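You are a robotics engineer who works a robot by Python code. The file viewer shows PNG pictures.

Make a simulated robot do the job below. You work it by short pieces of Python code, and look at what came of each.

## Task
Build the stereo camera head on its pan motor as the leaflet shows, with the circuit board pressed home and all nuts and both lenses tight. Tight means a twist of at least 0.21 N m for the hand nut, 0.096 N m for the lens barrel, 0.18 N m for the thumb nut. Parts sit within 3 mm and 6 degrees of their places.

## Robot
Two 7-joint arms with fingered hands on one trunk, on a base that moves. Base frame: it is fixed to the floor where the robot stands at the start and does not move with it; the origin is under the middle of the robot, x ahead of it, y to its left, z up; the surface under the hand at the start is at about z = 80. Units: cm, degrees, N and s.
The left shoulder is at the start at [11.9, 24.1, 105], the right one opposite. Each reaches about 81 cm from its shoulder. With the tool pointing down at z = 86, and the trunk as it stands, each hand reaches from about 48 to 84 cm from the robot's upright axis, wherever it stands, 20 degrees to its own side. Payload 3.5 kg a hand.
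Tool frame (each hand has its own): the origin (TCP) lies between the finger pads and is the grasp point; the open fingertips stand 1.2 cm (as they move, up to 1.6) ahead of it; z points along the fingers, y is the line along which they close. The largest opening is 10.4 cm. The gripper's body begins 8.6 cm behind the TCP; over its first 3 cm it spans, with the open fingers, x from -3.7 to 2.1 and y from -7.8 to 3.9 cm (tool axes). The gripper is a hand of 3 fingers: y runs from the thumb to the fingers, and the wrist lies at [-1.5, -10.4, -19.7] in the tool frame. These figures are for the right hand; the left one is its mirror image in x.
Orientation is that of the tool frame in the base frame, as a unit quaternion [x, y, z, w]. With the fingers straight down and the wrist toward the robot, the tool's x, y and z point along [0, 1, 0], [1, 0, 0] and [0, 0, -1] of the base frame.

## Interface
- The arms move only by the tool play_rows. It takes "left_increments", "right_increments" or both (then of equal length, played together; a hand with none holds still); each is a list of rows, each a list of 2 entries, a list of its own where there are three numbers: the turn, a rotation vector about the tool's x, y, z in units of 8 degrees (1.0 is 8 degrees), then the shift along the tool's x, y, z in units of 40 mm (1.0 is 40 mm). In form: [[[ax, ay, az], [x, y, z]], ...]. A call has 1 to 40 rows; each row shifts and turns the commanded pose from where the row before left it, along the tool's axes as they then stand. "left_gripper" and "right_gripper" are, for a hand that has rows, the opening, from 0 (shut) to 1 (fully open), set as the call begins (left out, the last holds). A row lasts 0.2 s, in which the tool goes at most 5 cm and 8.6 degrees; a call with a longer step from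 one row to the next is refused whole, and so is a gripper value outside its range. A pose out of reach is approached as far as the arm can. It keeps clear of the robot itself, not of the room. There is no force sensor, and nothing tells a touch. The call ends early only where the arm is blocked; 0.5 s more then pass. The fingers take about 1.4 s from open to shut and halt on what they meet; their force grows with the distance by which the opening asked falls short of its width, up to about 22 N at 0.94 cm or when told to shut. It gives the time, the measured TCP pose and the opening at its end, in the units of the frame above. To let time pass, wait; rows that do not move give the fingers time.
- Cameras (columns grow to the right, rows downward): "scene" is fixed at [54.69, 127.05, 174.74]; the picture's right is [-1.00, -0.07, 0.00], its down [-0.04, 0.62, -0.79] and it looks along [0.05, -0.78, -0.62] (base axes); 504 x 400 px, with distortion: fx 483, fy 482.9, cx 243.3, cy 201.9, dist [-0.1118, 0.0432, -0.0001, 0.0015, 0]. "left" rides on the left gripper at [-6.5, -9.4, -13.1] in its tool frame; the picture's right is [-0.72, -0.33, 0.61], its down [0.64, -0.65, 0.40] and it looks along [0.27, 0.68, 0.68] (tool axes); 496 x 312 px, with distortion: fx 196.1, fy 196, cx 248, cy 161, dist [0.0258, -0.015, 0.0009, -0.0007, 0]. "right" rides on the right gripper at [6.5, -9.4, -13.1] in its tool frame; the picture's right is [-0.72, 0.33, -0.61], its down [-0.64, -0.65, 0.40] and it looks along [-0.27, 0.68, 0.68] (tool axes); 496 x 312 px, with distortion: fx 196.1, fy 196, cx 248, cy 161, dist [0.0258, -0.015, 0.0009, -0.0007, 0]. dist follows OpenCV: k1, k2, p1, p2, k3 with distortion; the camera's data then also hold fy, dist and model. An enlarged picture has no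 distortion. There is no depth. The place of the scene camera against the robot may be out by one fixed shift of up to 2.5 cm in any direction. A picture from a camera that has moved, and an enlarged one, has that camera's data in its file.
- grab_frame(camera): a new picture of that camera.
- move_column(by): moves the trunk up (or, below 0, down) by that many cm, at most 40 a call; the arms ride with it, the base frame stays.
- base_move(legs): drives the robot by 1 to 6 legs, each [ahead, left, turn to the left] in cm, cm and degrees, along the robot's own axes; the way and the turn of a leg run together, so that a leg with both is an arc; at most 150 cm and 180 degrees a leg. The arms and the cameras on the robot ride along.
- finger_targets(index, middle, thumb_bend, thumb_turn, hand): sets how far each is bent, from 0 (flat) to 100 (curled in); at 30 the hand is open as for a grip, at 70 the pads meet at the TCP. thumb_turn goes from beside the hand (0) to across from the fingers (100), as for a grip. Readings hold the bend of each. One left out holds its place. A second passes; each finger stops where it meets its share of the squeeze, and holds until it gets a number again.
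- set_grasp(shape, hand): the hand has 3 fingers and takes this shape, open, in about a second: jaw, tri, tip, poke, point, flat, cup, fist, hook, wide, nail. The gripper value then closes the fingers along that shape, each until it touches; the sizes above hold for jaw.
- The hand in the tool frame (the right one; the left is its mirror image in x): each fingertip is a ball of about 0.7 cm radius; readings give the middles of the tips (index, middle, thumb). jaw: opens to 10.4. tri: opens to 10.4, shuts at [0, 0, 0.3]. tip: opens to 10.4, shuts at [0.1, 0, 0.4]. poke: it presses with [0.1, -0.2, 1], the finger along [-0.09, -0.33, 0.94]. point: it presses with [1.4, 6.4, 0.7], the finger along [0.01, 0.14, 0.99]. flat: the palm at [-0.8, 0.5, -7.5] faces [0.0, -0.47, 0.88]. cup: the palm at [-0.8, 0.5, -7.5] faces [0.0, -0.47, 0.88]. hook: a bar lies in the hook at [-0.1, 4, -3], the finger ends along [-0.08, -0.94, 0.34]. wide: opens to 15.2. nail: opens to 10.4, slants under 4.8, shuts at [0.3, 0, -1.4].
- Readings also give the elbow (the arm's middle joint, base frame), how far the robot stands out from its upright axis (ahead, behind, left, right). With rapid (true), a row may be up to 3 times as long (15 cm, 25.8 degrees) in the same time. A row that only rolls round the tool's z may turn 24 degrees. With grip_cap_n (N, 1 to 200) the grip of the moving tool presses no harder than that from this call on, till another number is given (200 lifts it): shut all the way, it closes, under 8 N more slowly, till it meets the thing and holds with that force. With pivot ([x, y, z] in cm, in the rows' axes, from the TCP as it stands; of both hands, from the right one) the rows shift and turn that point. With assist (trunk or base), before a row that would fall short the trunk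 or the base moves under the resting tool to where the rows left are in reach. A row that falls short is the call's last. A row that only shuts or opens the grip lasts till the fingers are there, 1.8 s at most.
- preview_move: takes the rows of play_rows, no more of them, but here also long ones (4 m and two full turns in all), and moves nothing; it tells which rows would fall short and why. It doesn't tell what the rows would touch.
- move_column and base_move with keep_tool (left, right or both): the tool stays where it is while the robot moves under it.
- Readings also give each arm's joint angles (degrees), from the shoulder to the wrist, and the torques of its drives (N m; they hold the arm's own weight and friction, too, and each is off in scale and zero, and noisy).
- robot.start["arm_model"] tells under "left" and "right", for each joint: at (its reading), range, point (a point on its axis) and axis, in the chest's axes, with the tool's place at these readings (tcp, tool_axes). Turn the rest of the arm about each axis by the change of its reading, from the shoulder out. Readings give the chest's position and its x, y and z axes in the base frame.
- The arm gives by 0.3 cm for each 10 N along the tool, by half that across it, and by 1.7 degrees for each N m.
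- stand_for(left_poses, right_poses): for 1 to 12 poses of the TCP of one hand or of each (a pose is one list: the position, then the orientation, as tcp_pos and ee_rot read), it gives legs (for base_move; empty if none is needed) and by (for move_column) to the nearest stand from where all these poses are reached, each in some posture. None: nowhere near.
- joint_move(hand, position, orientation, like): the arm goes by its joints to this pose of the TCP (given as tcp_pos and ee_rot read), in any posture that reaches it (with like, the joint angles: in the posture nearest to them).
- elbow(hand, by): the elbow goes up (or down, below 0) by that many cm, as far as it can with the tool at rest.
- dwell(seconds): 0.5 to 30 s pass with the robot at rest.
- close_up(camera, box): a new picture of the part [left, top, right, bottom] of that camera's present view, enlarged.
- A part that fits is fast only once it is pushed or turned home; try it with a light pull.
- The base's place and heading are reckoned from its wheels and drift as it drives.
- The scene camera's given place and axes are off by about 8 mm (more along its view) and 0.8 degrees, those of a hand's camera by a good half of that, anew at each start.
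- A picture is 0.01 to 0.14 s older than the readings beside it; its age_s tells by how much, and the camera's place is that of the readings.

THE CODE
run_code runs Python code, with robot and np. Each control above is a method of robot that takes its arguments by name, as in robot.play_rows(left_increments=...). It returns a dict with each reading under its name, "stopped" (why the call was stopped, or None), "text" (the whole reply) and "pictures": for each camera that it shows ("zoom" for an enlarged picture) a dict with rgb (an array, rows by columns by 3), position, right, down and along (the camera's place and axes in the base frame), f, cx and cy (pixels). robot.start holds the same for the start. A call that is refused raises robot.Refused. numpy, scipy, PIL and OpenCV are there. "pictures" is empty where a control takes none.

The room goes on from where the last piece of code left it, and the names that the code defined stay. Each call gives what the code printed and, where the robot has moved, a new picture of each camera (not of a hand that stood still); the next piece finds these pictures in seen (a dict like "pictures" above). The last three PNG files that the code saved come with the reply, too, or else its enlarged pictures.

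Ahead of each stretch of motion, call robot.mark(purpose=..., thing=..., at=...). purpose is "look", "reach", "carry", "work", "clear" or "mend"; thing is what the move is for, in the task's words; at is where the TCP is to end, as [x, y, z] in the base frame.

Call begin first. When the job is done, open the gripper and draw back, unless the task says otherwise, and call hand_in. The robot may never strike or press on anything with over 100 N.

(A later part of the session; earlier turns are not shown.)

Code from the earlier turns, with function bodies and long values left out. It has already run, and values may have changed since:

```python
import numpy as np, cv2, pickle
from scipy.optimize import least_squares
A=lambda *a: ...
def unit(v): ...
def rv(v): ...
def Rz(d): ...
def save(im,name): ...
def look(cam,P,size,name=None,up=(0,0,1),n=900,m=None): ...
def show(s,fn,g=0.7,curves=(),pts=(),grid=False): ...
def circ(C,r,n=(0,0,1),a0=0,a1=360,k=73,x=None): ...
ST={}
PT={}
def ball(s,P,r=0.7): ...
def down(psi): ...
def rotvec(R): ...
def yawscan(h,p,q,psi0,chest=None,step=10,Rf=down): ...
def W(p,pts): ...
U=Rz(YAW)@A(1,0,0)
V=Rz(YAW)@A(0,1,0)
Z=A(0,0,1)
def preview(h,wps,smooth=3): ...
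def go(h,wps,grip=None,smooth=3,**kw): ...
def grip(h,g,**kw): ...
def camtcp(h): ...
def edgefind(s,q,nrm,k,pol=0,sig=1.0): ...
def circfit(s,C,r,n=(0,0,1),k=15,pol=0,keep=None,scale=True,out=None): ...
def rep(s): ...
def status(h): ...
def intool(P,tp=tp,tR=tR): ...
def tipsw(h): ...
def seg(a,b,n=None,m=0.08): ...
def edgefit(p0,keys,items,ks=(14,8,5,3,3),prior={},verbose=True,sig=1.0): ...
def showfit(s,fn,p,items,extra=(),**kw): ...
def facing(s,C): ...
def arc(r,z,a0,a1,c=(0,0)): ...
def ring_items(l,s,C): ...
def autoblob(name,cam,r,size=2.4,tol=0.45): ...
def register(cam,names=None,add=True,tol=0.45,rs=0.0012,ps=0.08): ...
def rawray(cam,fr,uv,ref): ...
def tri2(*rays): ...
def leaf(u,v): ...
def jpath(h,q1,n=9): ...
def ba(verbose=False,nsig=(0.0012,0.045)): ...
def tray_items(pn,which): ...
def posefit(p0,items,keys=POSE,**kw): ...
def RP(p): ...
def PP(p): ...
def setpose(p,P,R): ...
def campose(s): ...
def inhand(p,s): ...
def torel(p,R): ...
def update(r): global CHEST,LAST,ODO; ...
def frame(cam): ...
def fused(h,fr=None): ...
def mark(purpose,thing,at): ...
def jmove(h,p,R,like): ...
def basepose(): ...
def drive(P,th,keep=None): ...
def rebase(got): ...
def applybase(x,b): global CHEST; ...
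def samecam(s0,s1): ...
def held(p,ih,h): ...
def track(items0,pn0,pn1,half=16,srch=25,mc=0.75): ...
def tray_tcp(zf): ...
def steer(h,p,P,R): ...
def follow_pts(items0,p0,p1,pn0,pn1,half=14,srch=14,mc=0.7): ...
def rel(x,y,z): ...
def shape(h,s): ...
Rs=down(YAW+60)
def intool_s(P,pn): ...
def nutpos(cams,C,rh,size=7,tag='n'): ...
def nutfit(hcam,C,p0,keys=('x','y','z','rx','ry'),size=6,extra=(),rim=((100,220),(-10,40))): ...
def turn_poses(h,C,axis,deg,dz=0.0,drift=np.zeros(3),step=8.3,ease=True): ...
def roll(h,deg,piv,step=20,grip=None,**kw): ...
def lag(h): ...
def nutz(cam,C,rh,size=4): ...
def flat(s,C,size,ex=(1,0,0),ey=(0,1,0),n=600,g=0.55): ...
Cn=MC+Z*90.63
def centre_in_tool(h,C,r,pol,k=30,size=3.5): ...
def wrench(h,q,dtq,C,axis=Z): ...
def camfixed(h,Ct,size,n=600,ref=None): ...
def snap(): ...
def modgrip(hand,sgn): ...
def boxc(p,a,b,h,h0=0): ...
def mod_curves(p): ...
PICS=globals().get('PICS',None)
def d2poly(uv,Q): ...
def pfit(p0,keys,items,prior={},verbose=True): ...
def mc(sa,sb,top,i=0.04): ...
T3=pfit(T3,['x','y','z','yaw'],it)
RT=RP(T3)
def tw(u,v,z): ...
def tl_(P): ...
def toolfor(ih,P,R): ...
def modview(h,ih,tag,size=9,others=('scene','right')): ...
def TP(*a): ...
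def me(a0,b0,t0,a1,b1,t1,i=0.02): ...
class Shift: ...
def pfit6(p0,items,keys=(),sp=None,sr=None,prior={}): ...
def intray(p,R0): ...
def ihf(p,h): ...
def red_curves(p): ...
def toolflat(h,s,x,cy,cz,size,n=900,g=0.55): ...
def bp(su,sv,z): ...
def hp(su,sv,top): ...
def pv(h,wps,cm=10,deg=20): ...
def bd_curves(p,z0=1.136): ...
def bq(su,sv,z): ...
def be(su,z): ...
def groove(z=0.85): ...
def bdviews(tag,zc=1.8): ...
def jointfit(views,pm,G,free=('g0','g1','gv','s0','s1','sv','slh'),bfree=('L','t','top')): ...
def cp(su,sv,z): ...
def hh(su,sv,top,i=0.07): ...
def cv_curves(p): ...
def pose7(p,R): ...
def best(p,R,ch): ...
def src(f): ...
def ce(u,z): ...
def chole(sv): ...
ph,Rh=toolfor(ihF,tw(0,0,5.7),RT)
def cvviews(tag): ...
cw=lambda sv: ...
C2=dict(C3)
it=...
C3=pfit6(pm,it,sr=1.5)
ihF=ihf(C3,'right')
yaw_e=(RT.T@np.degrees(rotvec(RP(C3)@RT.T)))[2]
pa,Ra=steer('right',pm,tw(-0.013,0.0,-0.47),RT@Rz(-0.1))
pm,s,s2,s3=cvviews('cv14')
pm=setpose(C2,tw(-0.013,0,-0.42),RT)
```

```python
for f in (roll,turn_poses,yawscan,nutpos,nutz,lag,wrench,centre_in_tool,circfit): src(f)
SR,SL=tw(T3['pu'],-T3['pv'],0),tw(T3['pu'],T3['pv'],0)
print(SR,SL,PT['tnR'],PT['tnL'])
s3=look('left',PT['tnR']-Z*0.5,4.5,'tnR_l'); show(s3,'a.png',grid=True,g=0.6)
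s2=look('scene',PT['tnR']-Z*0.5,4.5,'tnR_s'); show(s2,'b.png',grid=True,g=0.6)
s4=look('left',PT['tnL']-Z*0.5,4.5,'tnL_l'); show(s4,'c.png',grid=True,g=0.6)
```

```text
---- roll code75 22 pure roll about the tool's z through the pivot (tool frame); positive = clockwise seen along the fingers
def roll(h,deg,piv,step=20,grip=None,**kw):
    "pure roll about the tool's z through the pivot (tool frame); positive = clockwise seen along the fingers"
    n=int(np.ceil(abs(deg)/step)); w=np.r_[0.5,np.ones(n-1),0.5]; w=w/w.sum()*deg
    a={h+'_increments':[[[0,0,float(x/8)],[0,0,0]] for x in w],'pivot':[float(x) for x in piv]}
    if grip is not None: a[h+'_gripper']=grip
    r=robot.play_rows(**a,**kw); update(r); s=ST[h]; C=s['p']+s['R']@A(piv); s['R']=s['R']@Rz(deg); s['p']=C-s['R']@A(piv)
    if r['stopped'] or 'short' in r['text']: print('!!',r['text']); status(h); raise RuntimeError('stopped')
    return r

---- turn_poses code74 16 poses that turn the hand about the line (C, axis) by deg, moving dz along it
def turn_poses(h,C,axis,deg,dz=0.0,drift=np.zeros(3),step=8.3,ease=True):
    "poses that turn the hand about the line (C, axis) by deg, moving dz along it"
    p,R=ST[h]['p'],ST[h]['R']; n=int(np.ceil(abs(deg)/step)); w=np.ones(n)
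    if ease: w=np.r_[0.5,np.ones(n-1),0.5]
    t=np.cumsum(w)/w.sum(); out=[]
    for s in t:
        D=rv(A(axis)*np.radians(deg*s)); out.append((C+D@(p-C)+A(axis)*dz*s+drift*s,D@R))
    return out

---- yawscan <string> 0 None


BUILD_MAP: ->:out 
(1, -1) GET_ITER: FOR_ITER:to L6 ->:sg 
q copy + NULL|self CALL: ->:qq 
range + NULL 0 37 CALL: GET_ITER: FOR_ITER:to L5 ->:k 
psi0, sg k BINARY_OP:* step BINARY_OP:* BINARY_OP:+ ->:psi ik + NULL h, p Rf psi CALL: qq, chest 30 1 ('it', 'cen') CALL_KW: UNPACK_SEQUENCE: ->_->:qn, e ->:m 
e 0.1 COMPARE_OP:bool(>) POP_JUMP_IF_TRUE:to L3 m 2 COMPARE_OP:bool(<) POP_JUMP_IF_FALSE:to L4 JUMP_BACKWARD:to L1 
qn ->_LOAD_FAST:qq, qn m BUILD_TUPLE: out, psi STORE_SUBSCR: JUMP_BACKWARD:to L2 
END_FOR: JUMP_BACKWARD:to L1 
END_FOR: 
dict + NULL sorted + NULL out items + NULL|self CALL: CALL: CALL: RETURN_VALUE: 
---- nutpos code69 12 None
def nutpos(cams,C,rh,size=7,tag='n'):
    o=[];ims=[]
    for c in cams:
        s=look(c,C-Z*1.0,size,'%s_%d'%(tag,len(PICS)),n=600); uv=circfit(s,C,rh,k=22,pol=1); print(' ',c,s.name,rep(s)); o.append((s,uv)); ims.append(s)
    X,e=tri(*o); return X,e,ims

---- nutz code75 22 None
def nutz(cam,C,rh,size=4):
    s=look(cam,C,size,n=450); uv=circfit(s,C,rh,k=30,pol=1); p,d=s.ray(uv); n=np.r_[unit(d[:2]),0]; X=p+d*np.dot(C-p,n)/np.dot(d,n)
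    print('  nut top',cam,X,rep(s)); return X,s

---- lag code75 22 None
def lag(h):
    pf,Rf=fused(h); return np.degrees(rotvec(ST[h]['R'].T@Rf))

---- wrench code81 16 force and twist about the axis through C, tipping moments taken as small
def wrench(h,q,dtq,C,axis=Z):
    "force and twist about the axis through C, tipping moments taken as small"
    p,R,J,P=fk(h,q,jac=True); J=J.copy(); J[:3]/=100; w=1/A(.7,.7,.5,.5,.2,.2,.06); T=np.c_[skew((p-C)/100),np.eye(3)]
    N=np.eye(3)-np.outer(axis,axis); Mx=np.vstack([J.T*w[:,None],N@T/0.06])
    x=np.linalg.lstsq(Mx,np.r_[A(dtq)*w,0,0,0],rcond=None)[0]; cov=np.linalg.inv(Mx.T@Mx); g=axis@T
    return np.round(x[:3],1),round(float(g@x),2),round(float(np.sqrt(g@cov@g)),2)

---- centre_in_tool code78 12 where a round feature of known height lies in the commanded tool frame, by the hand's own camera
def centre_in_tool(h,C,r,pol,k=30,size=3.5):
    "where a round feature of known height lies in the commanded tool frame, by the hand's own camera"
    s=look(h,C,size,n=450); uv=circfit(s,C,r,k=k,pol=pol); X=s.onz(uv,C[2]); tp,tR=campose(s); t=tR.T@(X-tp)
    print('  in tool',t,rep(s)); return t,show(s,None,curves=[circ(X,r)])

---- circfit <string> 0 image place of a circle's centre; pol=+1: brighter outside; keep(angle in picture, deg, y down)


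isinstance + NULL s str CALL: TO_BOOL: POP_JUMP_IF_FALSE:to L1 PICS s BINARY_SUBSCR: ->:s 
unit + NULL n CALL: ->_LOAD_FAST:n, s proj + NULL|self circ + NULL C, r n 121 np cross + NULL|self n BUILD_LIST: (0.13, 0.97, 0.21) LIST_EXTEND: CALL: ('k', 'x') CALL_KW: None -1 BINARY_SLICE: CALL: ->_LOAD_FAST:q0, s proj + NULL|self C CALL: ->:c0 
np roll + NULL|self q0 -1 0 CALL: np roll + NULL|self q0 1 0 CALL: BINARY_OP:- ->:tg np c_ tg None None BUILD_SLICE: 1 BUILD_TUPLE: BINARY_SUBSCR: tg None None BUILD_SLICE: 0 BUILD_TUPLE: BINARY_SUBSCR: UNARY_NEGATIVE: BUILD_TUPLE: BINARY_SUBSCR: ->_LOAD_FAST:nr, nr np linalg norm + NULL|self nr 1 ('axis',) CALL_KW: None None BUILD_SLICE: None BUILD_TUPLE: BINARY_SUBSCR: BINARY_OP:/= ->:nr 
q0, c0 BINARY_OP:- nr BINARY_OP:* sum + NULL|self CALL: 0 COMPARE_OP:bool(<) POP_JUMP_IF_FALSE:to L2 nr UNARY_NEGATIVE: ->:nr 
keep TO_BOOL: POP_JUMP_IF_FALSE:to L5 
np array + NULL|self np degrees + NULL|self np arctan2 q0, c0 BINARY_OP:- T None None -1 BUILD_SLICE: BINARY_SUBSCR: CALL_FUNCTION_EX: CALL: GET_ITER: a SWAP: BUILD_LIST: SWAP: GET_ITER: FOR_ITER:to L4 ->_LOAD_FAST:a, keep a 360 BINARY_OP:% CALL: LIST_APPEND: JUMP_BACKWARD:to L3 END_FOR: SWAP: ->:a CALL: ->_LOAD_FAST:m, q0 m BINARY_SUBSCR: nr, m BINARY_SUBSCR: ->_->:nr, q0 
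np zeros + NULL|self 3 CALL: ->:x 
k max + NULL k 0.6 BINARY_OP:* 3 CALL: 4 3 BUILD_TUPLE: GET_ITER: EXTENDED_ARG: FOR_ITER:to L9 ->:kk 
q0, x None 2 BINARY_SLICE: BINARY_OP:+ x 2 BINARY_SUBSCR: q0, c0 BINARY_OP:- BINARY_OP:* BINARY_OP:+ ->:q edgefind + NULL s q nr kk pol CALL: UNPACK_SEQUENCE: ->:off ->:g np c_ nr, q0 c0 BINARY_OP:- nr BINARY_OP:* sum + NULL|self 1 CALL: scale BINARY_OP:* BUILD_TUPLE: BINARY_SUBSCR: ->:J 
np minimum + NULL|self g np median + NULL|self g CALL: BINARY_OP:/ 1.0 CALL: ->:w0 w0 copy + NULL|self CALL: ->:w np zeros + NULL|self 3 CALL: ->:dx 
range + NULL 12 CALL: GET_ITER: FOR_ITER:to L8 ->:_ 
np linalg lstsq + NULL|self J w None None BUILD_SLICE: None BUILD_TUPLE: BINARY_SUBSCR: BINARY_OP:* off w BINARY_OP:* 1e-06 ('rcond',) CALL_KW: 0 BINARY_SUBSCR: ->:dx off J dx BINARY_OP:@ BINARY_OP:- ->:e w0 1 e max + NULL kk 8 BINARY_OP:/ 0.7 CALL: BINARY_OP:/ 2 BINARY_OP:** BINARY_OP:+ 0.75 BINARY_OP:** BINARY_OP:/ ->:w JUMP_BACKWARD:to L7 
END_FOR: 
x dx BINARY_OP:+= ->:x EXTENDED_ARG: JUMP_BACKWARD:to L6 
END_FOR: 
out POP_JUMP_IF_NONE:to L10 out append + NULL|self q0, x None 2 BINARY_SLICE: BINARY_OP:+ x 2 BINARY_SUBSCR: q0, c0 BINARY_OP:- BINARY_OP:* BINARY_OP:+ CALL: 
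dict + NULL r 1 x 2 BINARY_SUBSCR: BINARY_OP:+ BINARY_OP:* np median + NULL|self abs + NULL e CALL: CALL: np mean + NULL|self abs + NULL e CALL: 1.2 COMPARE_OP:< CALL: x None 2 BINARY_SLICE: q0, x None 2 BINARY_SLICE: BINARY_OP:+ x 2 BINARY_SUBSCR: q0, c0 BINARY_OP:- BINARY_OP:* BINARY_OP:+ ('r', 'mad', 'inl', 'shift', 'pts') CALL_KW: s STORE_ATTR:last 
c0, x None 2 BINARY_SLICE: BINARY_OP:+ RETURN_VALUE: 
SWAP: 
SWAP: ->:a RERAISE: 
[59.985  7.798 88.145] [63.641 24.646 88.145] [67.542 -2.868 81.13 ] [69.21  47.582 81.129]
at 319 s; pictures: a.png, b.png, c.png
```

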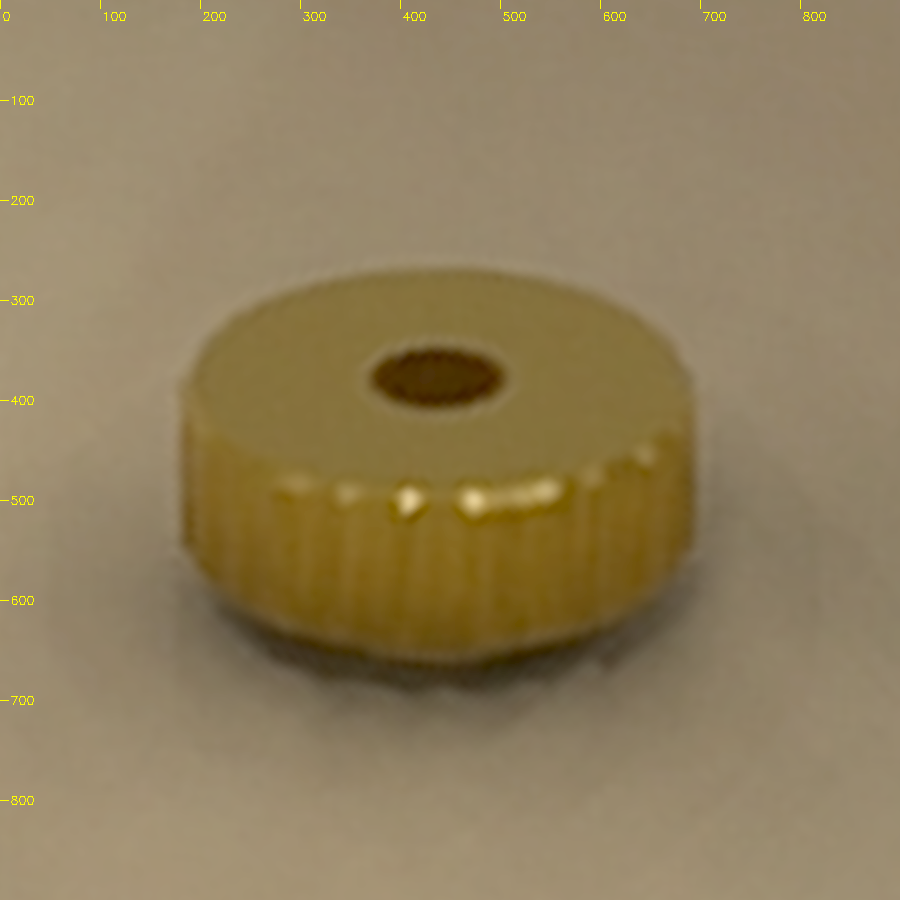

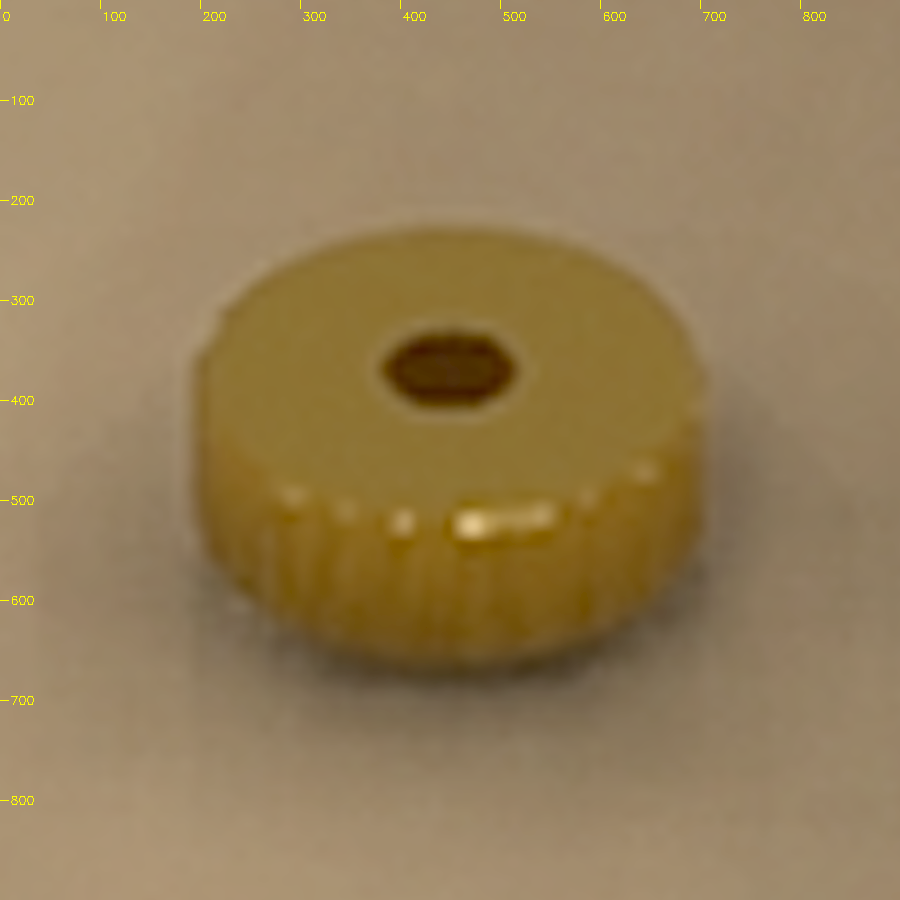

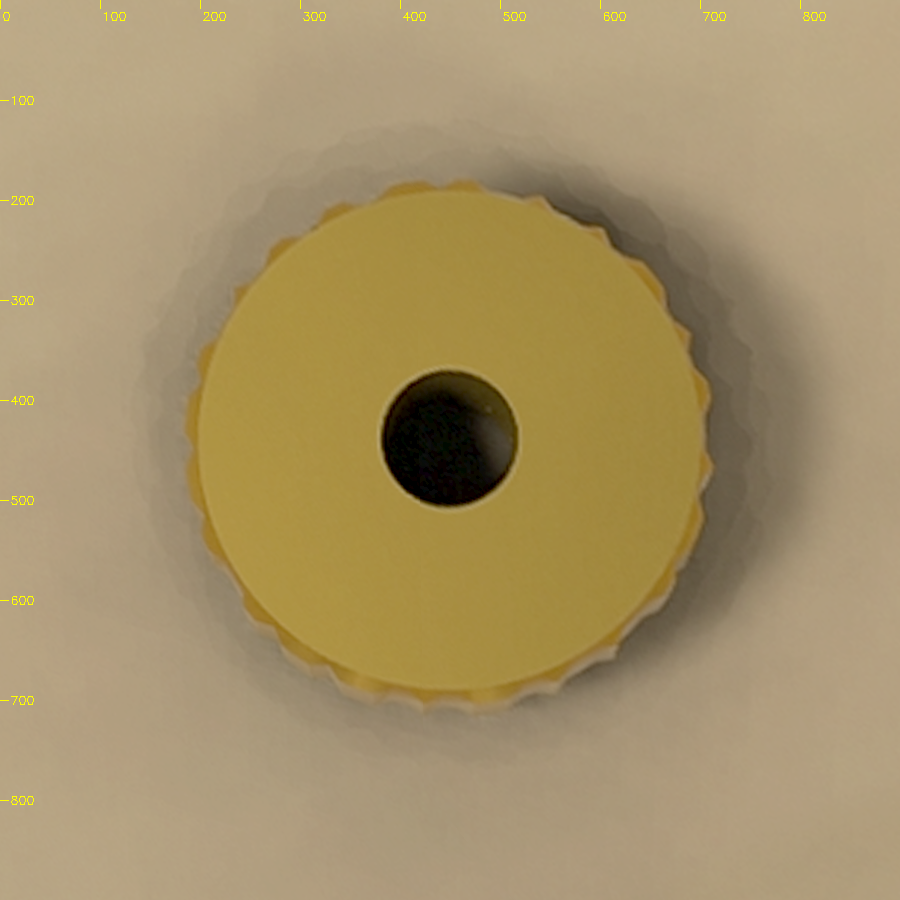

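```python
def scan(h,p,q,psi0):
    o=yawscan(h,p,q,psi0,step=15); print(h,{int(k):int(v[1]) for k,v in o.items()}); return o
oR=scan('right',SR+Z*5.0,ST['right']['q'].copy(),165)
oL=scan('left',SL+Z*5.0,ST['left']['q'].copy(),-90)
p0,R0=ST['right']['p'],ST['right']['R']
NR=A(PT['tnR'][0],PT['tnR'][1],80.0); psiR=110
pN=NR+Z*1.25
wN=[(p0+Z*2.5,R0,1.2,5),(p0+Z*4.5-V*6+U*2,down(155),3,8),(pN+Z*13-V*0.5,down(125),3.5,8),(pN+Z*3,down(psiR),2.5,8)]
preview('right',wN+[(pN,down(psiR),4,8),(pN+Z*14,down(psiR),4,8),(SR+Z*7,down(psiR),4,8)])
```

```text
right {-105: 7, -90: 14, -75: 19, -60: 19, -45: 21, -30: 16, -15: 12, 0: 11, 15: 12, 30: 14, 45: 19, 60: 25, 75: 31, 90: 37, 105: 31, 120: 24, 135: 18, 150: 12, 165: 8, 180: 4, 195: 2}
left {-210: 2, -195: 6, -180: 10, -165: 15, -150: 21, -135: 27, -120: 34, -105: 35, -90: 28, -75: 22, -60: 17, -45: 14, -30: 12, -15: 13, 0: 16, 15: 21, 30: 20, 45: 19, 60: 17, 75: 10, 90: 4}
  own IK: worst err 0.00, least margin 7, end q [106.  35. -72.  95. 124. -88. -57.]
27 rows: every row is in reach
right fingertips at the last pose, as now bent (base frame): [[58.6, 10.5, 94.8], [60.2, 10.9, 94.8], [60.9, 6.0, 94.9]]
at 319 s; pictures: scene
```

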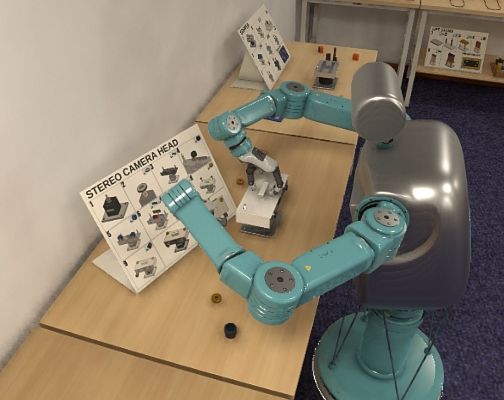

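```python
psiR=115; RN=down(psiR)
mark('clear','cover',wN[0][0])
go('right',wN[:1])
mark('reach','thumb nut',pN)
go('right',[wN[1],wN[2],(pN+Z*2.6,RN,2.3,8)],grip=0.38)
try: register('right',['sBR','sFR'])
except Exception as e: print(e)
s=look('right',PT['tnR'],7,'tnR_h1'); uv=circfit(s,PT['tnR'],0.335,k=25,pol=1); X=s.onz(uv,81.13); print(X,rep(s))
tp,tR=campose(s); print('cam tcp',tp,'fused',fused('right')[0],'nut in tool',tR.T@(X-tp))
show(s,'a.png',curves=[circ(X,0.335),circ(X,1.28),circ(X-Z*0.93,1.28)],g=0.6)
s2=look('scene',PT['tnR']+Z,9,'tnR_s1'); show(s2,'b.png',curves=[ball(s2,t) for t in tipsw('right')]+[circ(PT['tnR'],1.28)],g=0.6)
s3=look('left',tw(0,0,3),22,'cv15_l'); show(s3,'c.png',g=0.6)
```

```text
right t=320.0 stop=None cmd=[59.087 16.559 95.365] real-cmd=[-0.129  0.166 -0.123] rot=[-0.208  0.051  0.267] gap=3.53 bend=[57.0, 56.0, 57.0, 100.0]
   tips=[[0.6, 2.5, 0.35], [-1.1, 2.54, 0.4], [-0.04, -2.6, 0.3]] q=[ 118.6    4.2  -89.1   70.7  137.3 -108.9 -104.6] tq=[15.51  1.05  6.66 -0.67  0.46 -0.26  0.03]
right t=323.4 stop=None cmd=[67.542 -2.868 83.85 ] real-cmd=[-0.124  0.093  0.031] rot=[-0.084 -0.179  0.187] gap=3.9 bend=[55.0, 55.0, 56.0, 100.0]
   tips=[[0.63, 2.76, 0.38], [-1.06, 2.66, 0.38], [0.05, -2.85, 0.28]] q=[106.8  32.4 -94.7  64.7 129.1 -89.9 -96.1] tq=[16.3   1.    6.8   0.09  0.48 -0.08  0.02]
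register r134 shift [-0.003 -0.004 -0.003] rot [ 0.002  0.018 -0.011] {'sBR': [-0.0, 0.02], 'sFR': [0.0, -0.01]}
[67.658 -2.879 81.13 ] r=0.336 mad=0.07 inl=1.00 shift=[15.1 -0.7]
cam tcp [67.412 -2.779 83.878] fused [67.417 -2.775 83.881] nut in tool [-0.175 -0.187  2.749]
at 323 s; pictures: scene, right, a.png, b.png, c.png
```

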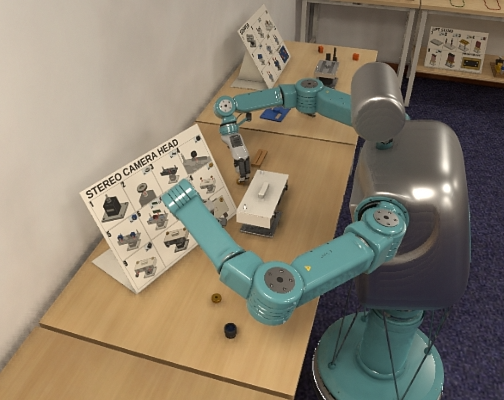

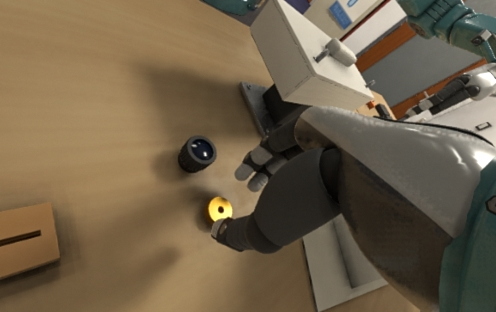

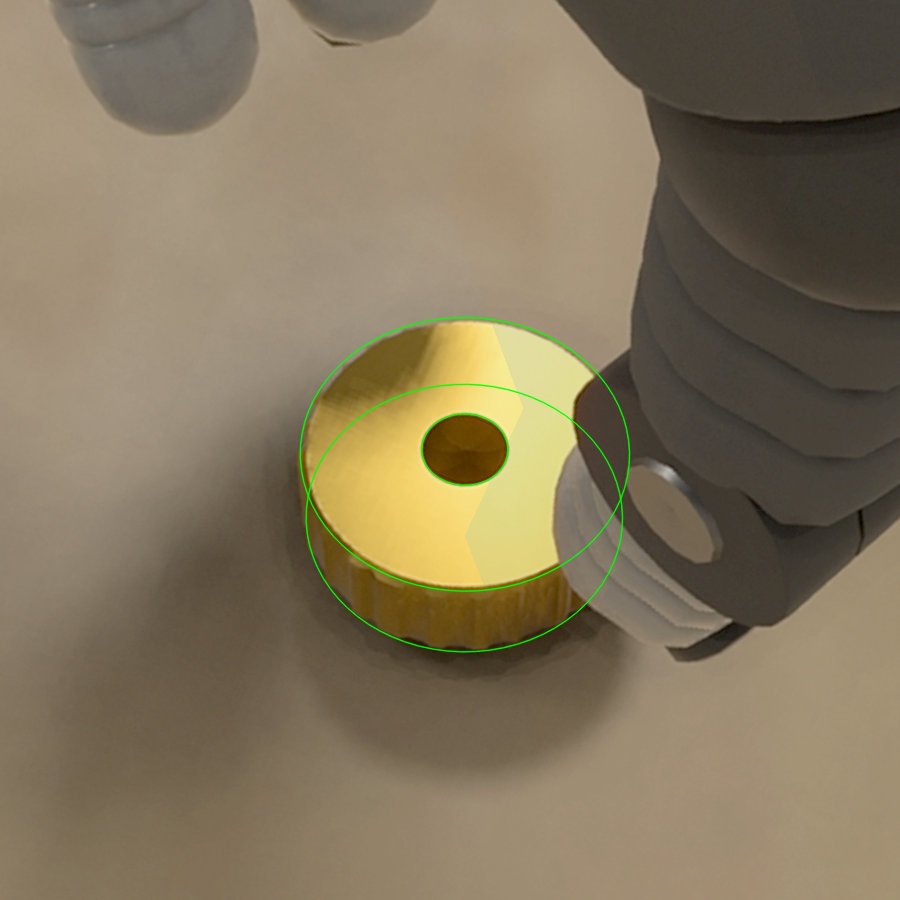

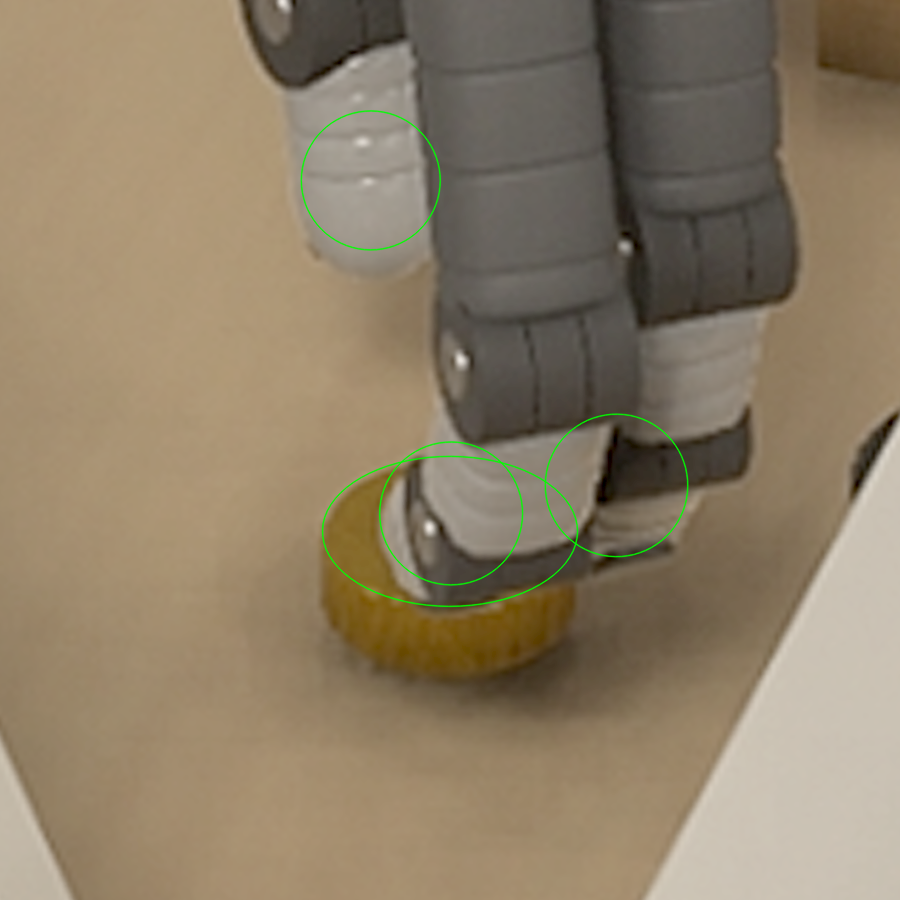

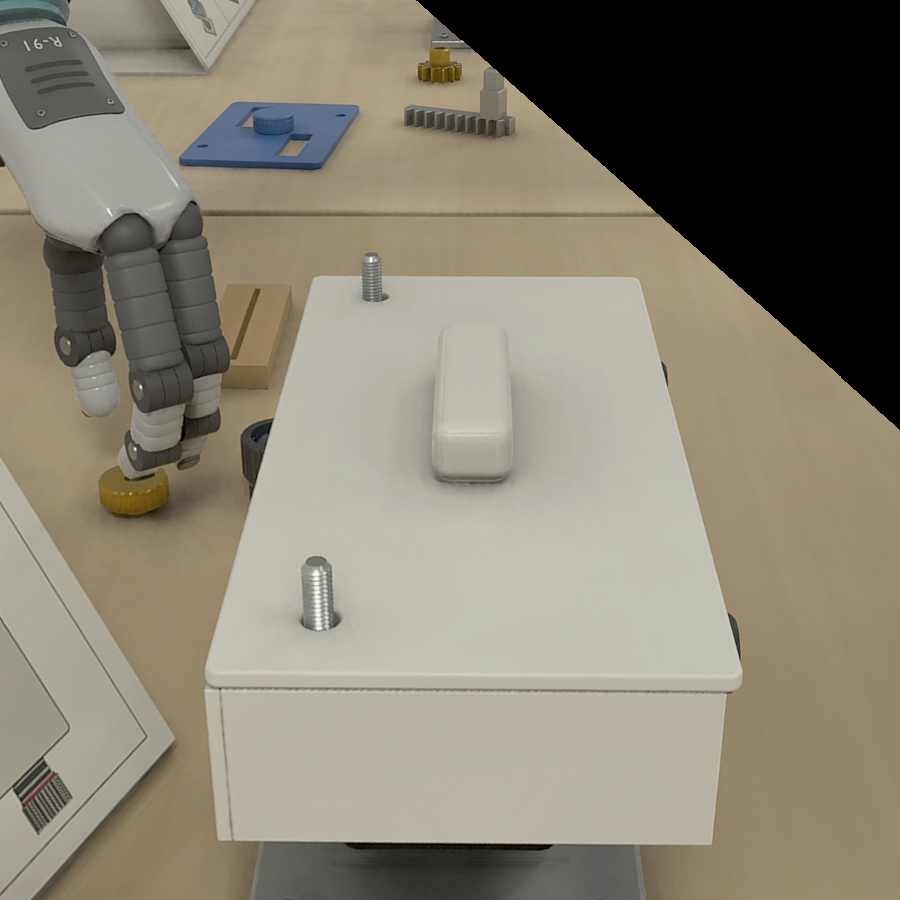

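```python
t=tR.T@(X-tp); p0=ST['right']['p']; tq0=ST['right']['tq'].copy()
tgt=p0+RN@A(t[0]+0.1,t[1]-0.03,0)-Z*2.70
go('right',[(tgt+Z*1.2,RN,0.9,5),(tgt,RN,0.45,5)])
print(wrench('right',ST['right']['q'],ST['right']['tq']-tq0,fused('right')[0]))
tt,im=centre_in_tool('right',X,0.335,1,k=25,size=6); im.save('a.png')
s3=look('left',PT['tnR'],7,'tnR_l2'); show(s3,'b.png',g=0.6)
```

```text
right t=325.1 stop=None cmd=[67.701 -3.034 81.15 ] real-cmd=[-0.182  0.047  0.082] rot=[-0.113 -0.179  0.334] gap=3.87 bend=[55.0, 55.0, 56.0, 100.0]
   tips=[[0.63, 2.76, 0.38], [-1.06, 2.66, 0.38], [0.05, -2.85, 0.28]] q=[103.8  31.9 -94.6  63.3 127.5 -88.5 -98.3] tq=[15.26  0.59  6.34 -0.19  0.35 -0.01 -0.02]
(array([ 0.2,  0.3, -2.1]), 0.02, 0.08)
  in tool [-0.197  0.091  0.102] r=0.335 mad=0.07 inl=1.00 shift=[-0.4 -3.5]
Traceback (most recent call last):
  File "code173", line 5, in <module>
    tt,im=centre_in_tool('right',X,0.335,1,k=25,size=6); im.save('a.png')
                                                         ^^^^^^^
AttributeError: 'numpy.ndarray' object has no attribute 'save'. Did you mean: 'ravel'?
at 325 s; pictures: scene, right, 3022_zoom.png, 3023_zoom.png, 3024_zoom.png
```

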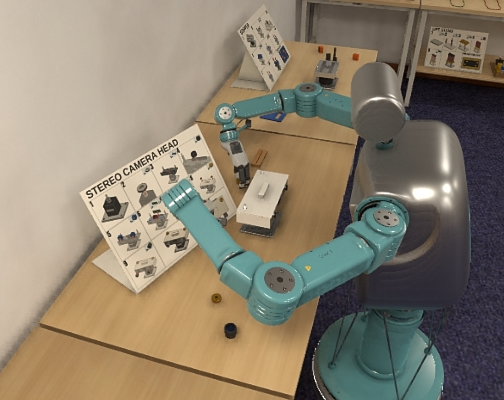

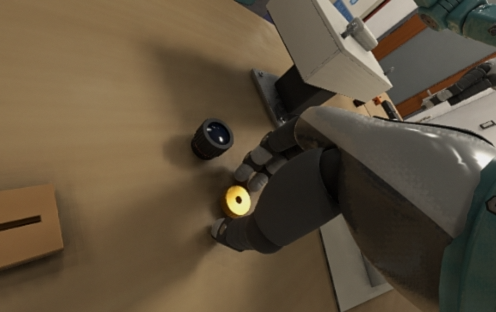

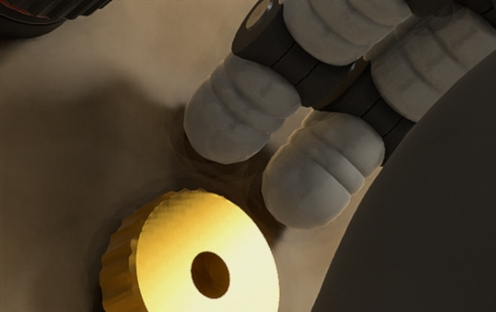

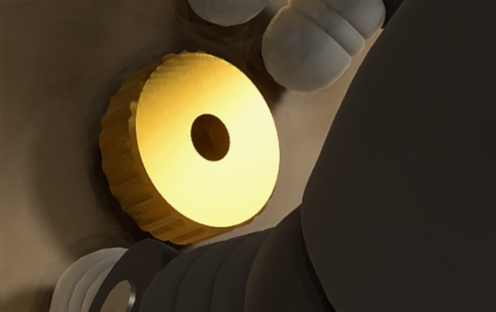

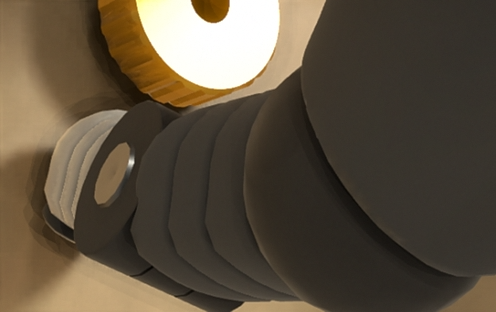

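```python
def squeeze(h,cap,wmax):
    grip(h,0.0,grip_cap_n=cap)
    for i in range(3):
        if ST[h]['gap']<=wmax: break
        update(robot.dwell(seconds=0.5)); status(h)
squeeze('right',10,2.6)
tt,im=centre_in_tool('right',X,0.335,1,k=25,size=6); save(im,'a.png')
p0,R0=ST['right']['p'],ST['right']['R']
mark('carry','thumb nut',SR+Z*6.5)
if 1.8<ST['right']['gap']<2.7:
    go('right',[(p0+Z*0.8,R0,0.4,5),(p0+Z*3,R0,1.2,5)])
    pf,Rf=fused('right'); X2=pf+Rf@tt
    s=look('right',X2-Z*0.4,5.5,'tnR_h3'); show(s,'b.png',curves=[circ(X2,0.335),circ(X2,1.28),circ(X2-Z*0.93,1.28)],g=0.6,grid=True)
    s3=look('left',X2,7,'tnR_l3'); show(s3,'c.png',g=0.6)
```

```text
right t=325.9 stop=None cmd=[67.701 -3.034 81.15 ] real-cmd=[-0.164  0.076  0.082] rot=[-0.11  -0.177  0.283] gap=2.5 bend=[60.0, 62.0, 60.0, 100.0]
   tips=[[0.57, 2.0, 0.38], [-1.16, 1.83, 0.35], [0.09, -2.05, 0.26]] q=[103.8  31.9 -94.6  63.3 127.5 -88.4 -98.2] tq=[15.26  0.61  6.07 -0.26  0.27 -0.14 -0.02]
  in tool [-0.187  0.193  0.102] r=0.333 mad=0.08 inl=1.00 shift=[-4.4 -9.7]
right t=327.6 stop=None cmd=[67.701 -3.034 84.15 ] real-cmd=[-0.161  0.132  0.049] rot=[-0.1   -0.194  0.247] gap=1.88 bend=[63.0, 64.0, 62.0, 100.0]
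   tips=[[0.61, 1.65, 0.39], [-1.11, 1.58, 0.43], [0.02, -1.79, 0.24]] q=[107.5  32.1 -95.3  64.  129.7 -90.3 -96.5] tq=[16.86  0.64  6.87 -0.42  0.56 -0.14  0.05]
at 328 s; pictures: scene, right, a.png, b.png, c.png
```

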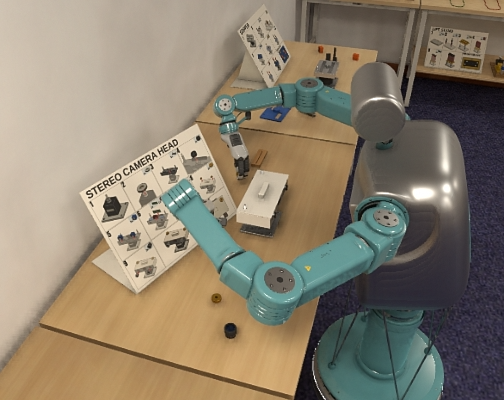

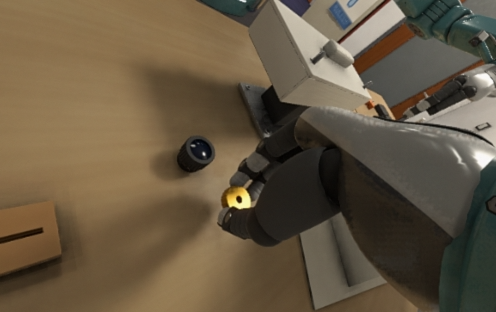

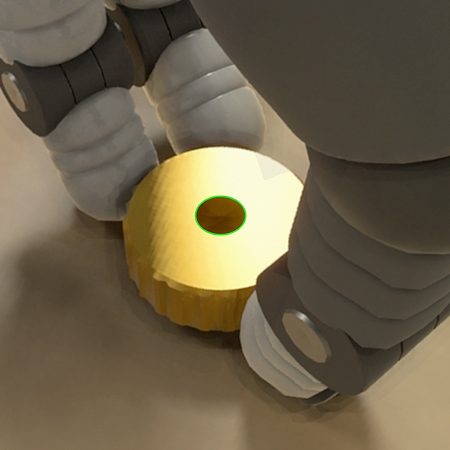

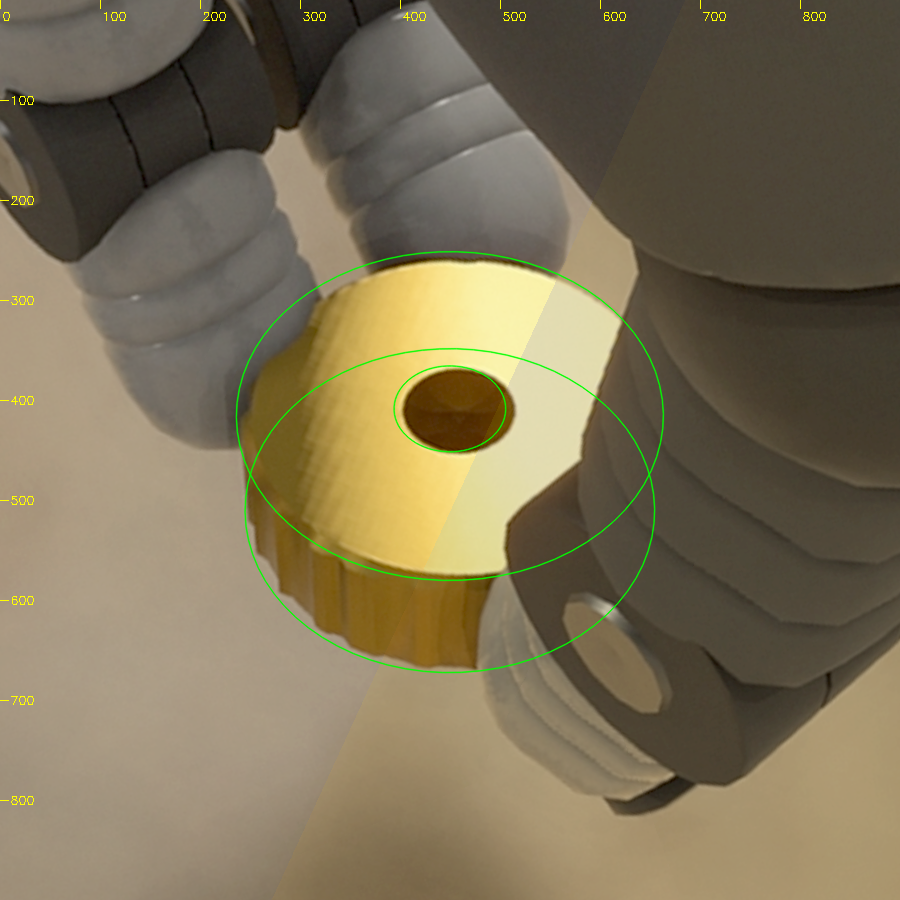

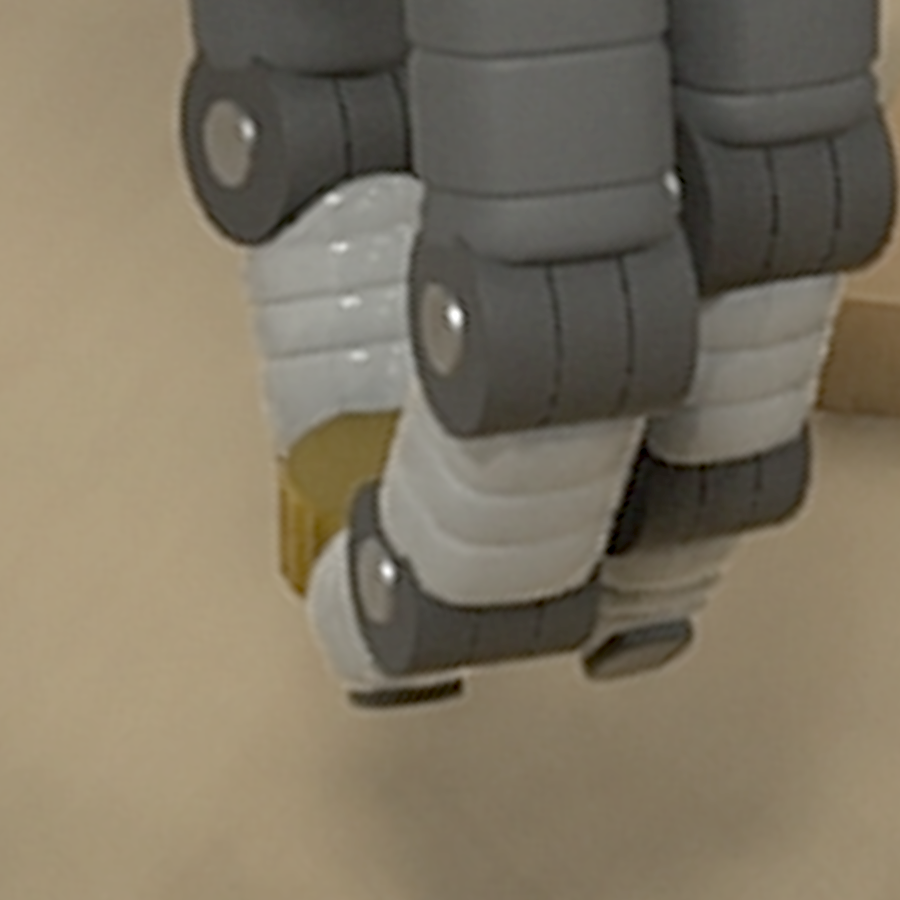

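```python
def ringpts(s,C,r,n,k,pol,keep=None,N=90):
    P=circ(C,r,n,k=N+1)[:-1]; q=s.proj(P); c0=s.proj(C); tg=np.roll(q,-1,0)-np.roll(q,1,0); nr=np.c_[tg[:,1],-tg[:,0]]; nr/=np.linalg.norm(nr,axis=1)[:,None]
    if ((q-c0)*nr).sum()<0: nr=-nr
    if keep is not None:
        a=np.degrees(np.arctan2(*(q-c0).T[::-1]))%360; m=np.array([keep(x) for x in a]); q,nr=q[m],nr[m]
    off,g=edgefind(s,q,nr,k,pol); return q+off[:,None]*nr,g
def discfit(C,n,rings,sp=0.3,sr=4,ks=(12,6,4),extra=()):
    "pose of a round part; rings: (pic, radius, offset along n, pol, keep, sigma)"
    C0,n0=A(C),unit(n); e1=unit(np.cross(n0,[0.3,0.9,0.2])); e2=np.cross(n0,e1); x=np.zeros(5)
    un=lambda x:(C0+x[:3],unit(n0+np.radians(x[3])*e1+np.radians(x[4])*e2))
    for k in ks:
        Cc,nc=un(x); obs_=[ringpts(s,Cc+nc*h,r,nc,k,pol,keep) for s,r,h,pol,keep,sg in rings]
        def res(x):
            Cc,nc=un(x); out=[]
            for (s,r,h,pol,keep,sg),(pts,g) in zip(rings,obs_):
                Q=s.proj(circ(Cc+nc*h,r,nc,k=121)); out+=[d2poly(u,Q)[0]/sg for u in pts[::2]]
            for s,h,uv,sg in extra: out+=list((s.proj(Cc+nc*h)-uv)/sg)
            return np.r_[out,x[:3]/sp,x[3:]/sr]
        o=least_squares(res,x+1e-4,loss='cauchy',f_scale=1.0); x=o.x
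    sd=np.sqrt(np.diag(np.linalg.pinv(o.jac.T@o.jac))); Cc,nc=un(x); print('  disc',Cc,'n',nc,'sd',sd,'med',np.median(np.abs(o.fun))); return Cc,nc
pf,Rf=fused('right'); s=PICS['tnR_h3']
uv=circfit(s,X2,0.335,k=25,pol=1); Xc=s.onz(uv,X2[2])
Cn,nn=discfit(Xc,Z,[(s,0.335,0,1,None,1.0),(s,1.25,0,-1,lambda a:(80<a<125) or (250<a<310),1.5)],sp=0.06)
tp,tR=campose(s); nutT=tR.T@(Cn-tp); nutN=tR.T@nn; print(nutT,nutN)
def align(n_tool,R,axis):
    "tool axes near R that bring the part's axis onto `axis`"
    a=R@n_tool; v=np.cross(a,axis); return rv(unit(v)*np.arcsin(np.linalg.norm(v)))@R if np.linalg.norm(v)>1e-9 else R
STOP=T3['sh']
Rs=align(nutN,down(140),Z); ph=SR+Z*(STOP+1.13+0.9)-Rs@nutT
p0,R0=ST['right']['p'],ST['right']['R']
go('right',[(p0+Z*9,down(120),3,8),(ph+Z*2.2-V*4+U*2,down(135),3,8),(ph+Z*1.2,Rs,1.8,6),(ph,Rs,0.7,5)])
try: register('right',['sBR','sFR','sBL']); register('left',['sFL','sBL','tnL'])
except Exception as e: print(e)
pf,Rf=fused('right'); Cn=pf+Rf@nutT; nn=Rf@nutN; print(tl_(Cn))
def studc(S): return [circ(S+Z*STOP,0.2),circ(S+Z*(STOP-0.1),0.29),circ(S+Z*3.62,0.29),circ(S+Z*3.62,0.4)]
def nutc(C,n): return [circ(C,0.335,n),circ(C,1.27,n),circ(C-n*0.93,1.27,n)]
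def nutviews(h,S,tag,others):
    pf,Rf=fused(h); Cn=pf+Rf@nutT; nn=Rf@nutN; c=0.5*(Cn+S+Z*4); out=[]
    for cam,fn in zip((h,)+others,('a.png','b.png','c.png')):
        s=look(cam,c,6,tag+cam[0]); show(s,fn,curves=studc(S)+nutc(Cn,nn),g=0.6,grid=True); out.append(s)
    return Cn,nn,out
Cn,nn,(s,s2,s3)=nutviews('right',SR,'tnR4',('scene','left'))
```

```text
Traceback (most recent call last):
  File "code175", line 23, in <module>
    Cn,nn=discfit(Xc,Z,[(s,0.335,0,1,None,1.0),(s,1.25,0,-1,lambda a:(80<a<125) or (250<a<310),1.5)],sp=0.06)
          ~~~~~~~^^^^^^^^^^^^^^^^^^^^^^^^^^^^^^^^^^^^^^^^^^^^^^^^^^^^^^^^^^^^^^^^^^^^^^^^^^^^^^^^^^^^^^^^^^^^
  File "code175", line 19, in discfit
    o=least_squares(res,x+1e-4,loss='cauchy',f_scale=1.0); x=o.x
  File "code175", line 16, in res
    Q=s.proj(circ(Cc+nc*h,r,nc,k=121)); out+=[d2poly(u,Q)[0]/sg for u in pts[::2]]
                                              ~~~~~~~~~~~^^^
IndexError: too many indices for array: array is 0-dimensional, but 1 were indexed
at 328 s; pictures: none, as the robot has not moved
```

```python
def discfit(C,n,rings,sp=0.3,sr=4,ks=(12,6,4),extra=()):
    "pose of a round part; rings: (pic, radius, offset along n, pol, keep, sigma)"
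    C0,n0=A(C),unit(n); e1=unit(np.cross(n0,[0.3,0.9,0.2])); e2=np.cross(n0,e1); x=np.zeros(5)
    un=lambda x:(C0+x[:3],unit(n0+np.radians(x[3])*e1+np.radians(x[4])*e2))
    for k in ks:
        Cc,nc=un(x); obs_=[ringpts(s,Cc+nc*h,r,nc,k,pol,keep) for s,r,h,pol,keep,sg in rings]
        def res(x):
            Cc,nc=un(x); out=[]
            for (s,r,h,pol,keep,sg),(pts,g) in zip(rings,obs_):
                Q=s.proj(circ(Cc+nc*h,r,nc,k=121)); out+=[float(d2poly(u,Q))/sg for u in pts[::2]]
            for s,h,uv,sg in extra: out+=list((s.proj(Cc+nc*h)-A(*uv))/sg)
            return np.r_[out,x[:3]/sp,x[3:]/sr]
        o=least_squares(res,x+1e-4,loss='cauchy',f_scale=1.0); x=o.x
    sd=np.sqrt(np.diag(np.linalg.pinv(o.jac.T@o.jac))); Cc,nc=un(x); print('  disc',Cc,'n',nc,'sd',sd,'med',np.median(np.abs(o.fun))); return Cc,nc
def align(n_tool,R,axis):
    "tool axes near R that bring the part's axis onto `axis`"
    a=R@n_tool; v=np.cross(a,axis); return rv(unit(v)*np.arcsin(np.linalg.norm(v)))@R if np.linalg.norm(v)>1e-9 else R
STOP=T3['sh']
def studc(S): return [circ(S+Z*STOP,0.2),circ(S+Z*(STOP-0.1),0.29),circ(S+Z*3.62,0.29),circ(S+Z*3.62,0.4)]
def nutc(C,n): return [circ(C,0.335,n),circ(C,1.27,n),circ(C-n*0.93,1.27,n)]
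def nutviews(h,S,tag,others):
    pf,Rf=fused(h); Cn=pf+Rf@nutT; nn=Rf@nutN; c=0.5*(Cn+S+Z*4); out=[]
    for cam,fn in zip((h,)+others,('a.png','b.png','c.png')):
        s=look(cam,c,6,tag+cam[0]); show(s,fn,curves=studc(S)+nutc(Cn,nn),g=0.6,grid=True); out.append(s)
    return Cn,nn,out
Cn,nn=discfit(Xc,Z,[(s,0.335,0,1,None,1.0),(s,1.25,0,-1,lambda a:(80<a<125) or (250<a<310),1.5)],sp=0.06)
tp,tR=campose(s); nutT=tR.T@(Cn-tp); nutN=tR.T@nn; print(nutT,nutN)
assert abs(nutN[2])>0.99
Rs=align(nutN,down(140),Z); ph=SR+Z*(STOP+1.13+0.9)-Rs@nutT
p0,R0=ST['right']['p'],ST['right']['R']
go('right',[(p0+Z*9,down(120),3,8),(ph+Z*2.2-V*4+U*2,down(135),3,8),(ph+Z*1.2,Rs,1.8,6),(ph,Rs,0.7,5)])
try: register('right',['sBR','sFR','sBL']); register('left',['sFL','sBL','tnL'])
except Exception as e: print(e)
Cn,nn,(s,s2,s3)=nutviews('right',SR,'tnR4',('scene','left')); print(tl_(Cn))
```

```text
disc [67.677 -2.689 84.119] n [0.007 0.027 1.   ] sd [0.005 0.034 0.041 0.502 0.3  ] med 0.16534045748502726
[-0.214  0.134  0.08 ] [-0.021  0.018 -1.   ]
right t=330.6 stop=None cmd=[59.951  7.546 95.162] real-cmd=[-0.372  0.1   -0.067] rot=[-0.011 -0.085  0.031] gap=1.91 bend=[63.0, 64.0, 62.0, 100.0]
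   tips=[[0.61, 1.65, 0.39], [-1.11, 1.52, 0.31], [0.02, -1.79, 0.24]] q=[116.6  26.8 -88.8  83.1 137.2 -97.7 -90.2] tq=[15.34  0.87  7.22 -0.29  0.52  0.01  0.09]
register r139 shift [ 0.064  0.042 -0.009] rot [ 0.001 -0.019 -0.036] {'sBR': [-0.01, -0.01], 'sBL': [0.01, 0.01]}
register l140 shift [0.03  0.003 0.018] rot [-0.003 -0.023 -0.049] {'sFL': [0.01, 0.01], 'sBL': [0.0, -0.01], 'tnL': [-0.0, -0.01]}
[[ 2.002 -8.602  6.877]]
at 331 s; pictures: scene, right, a.png, b.png, c.png
```

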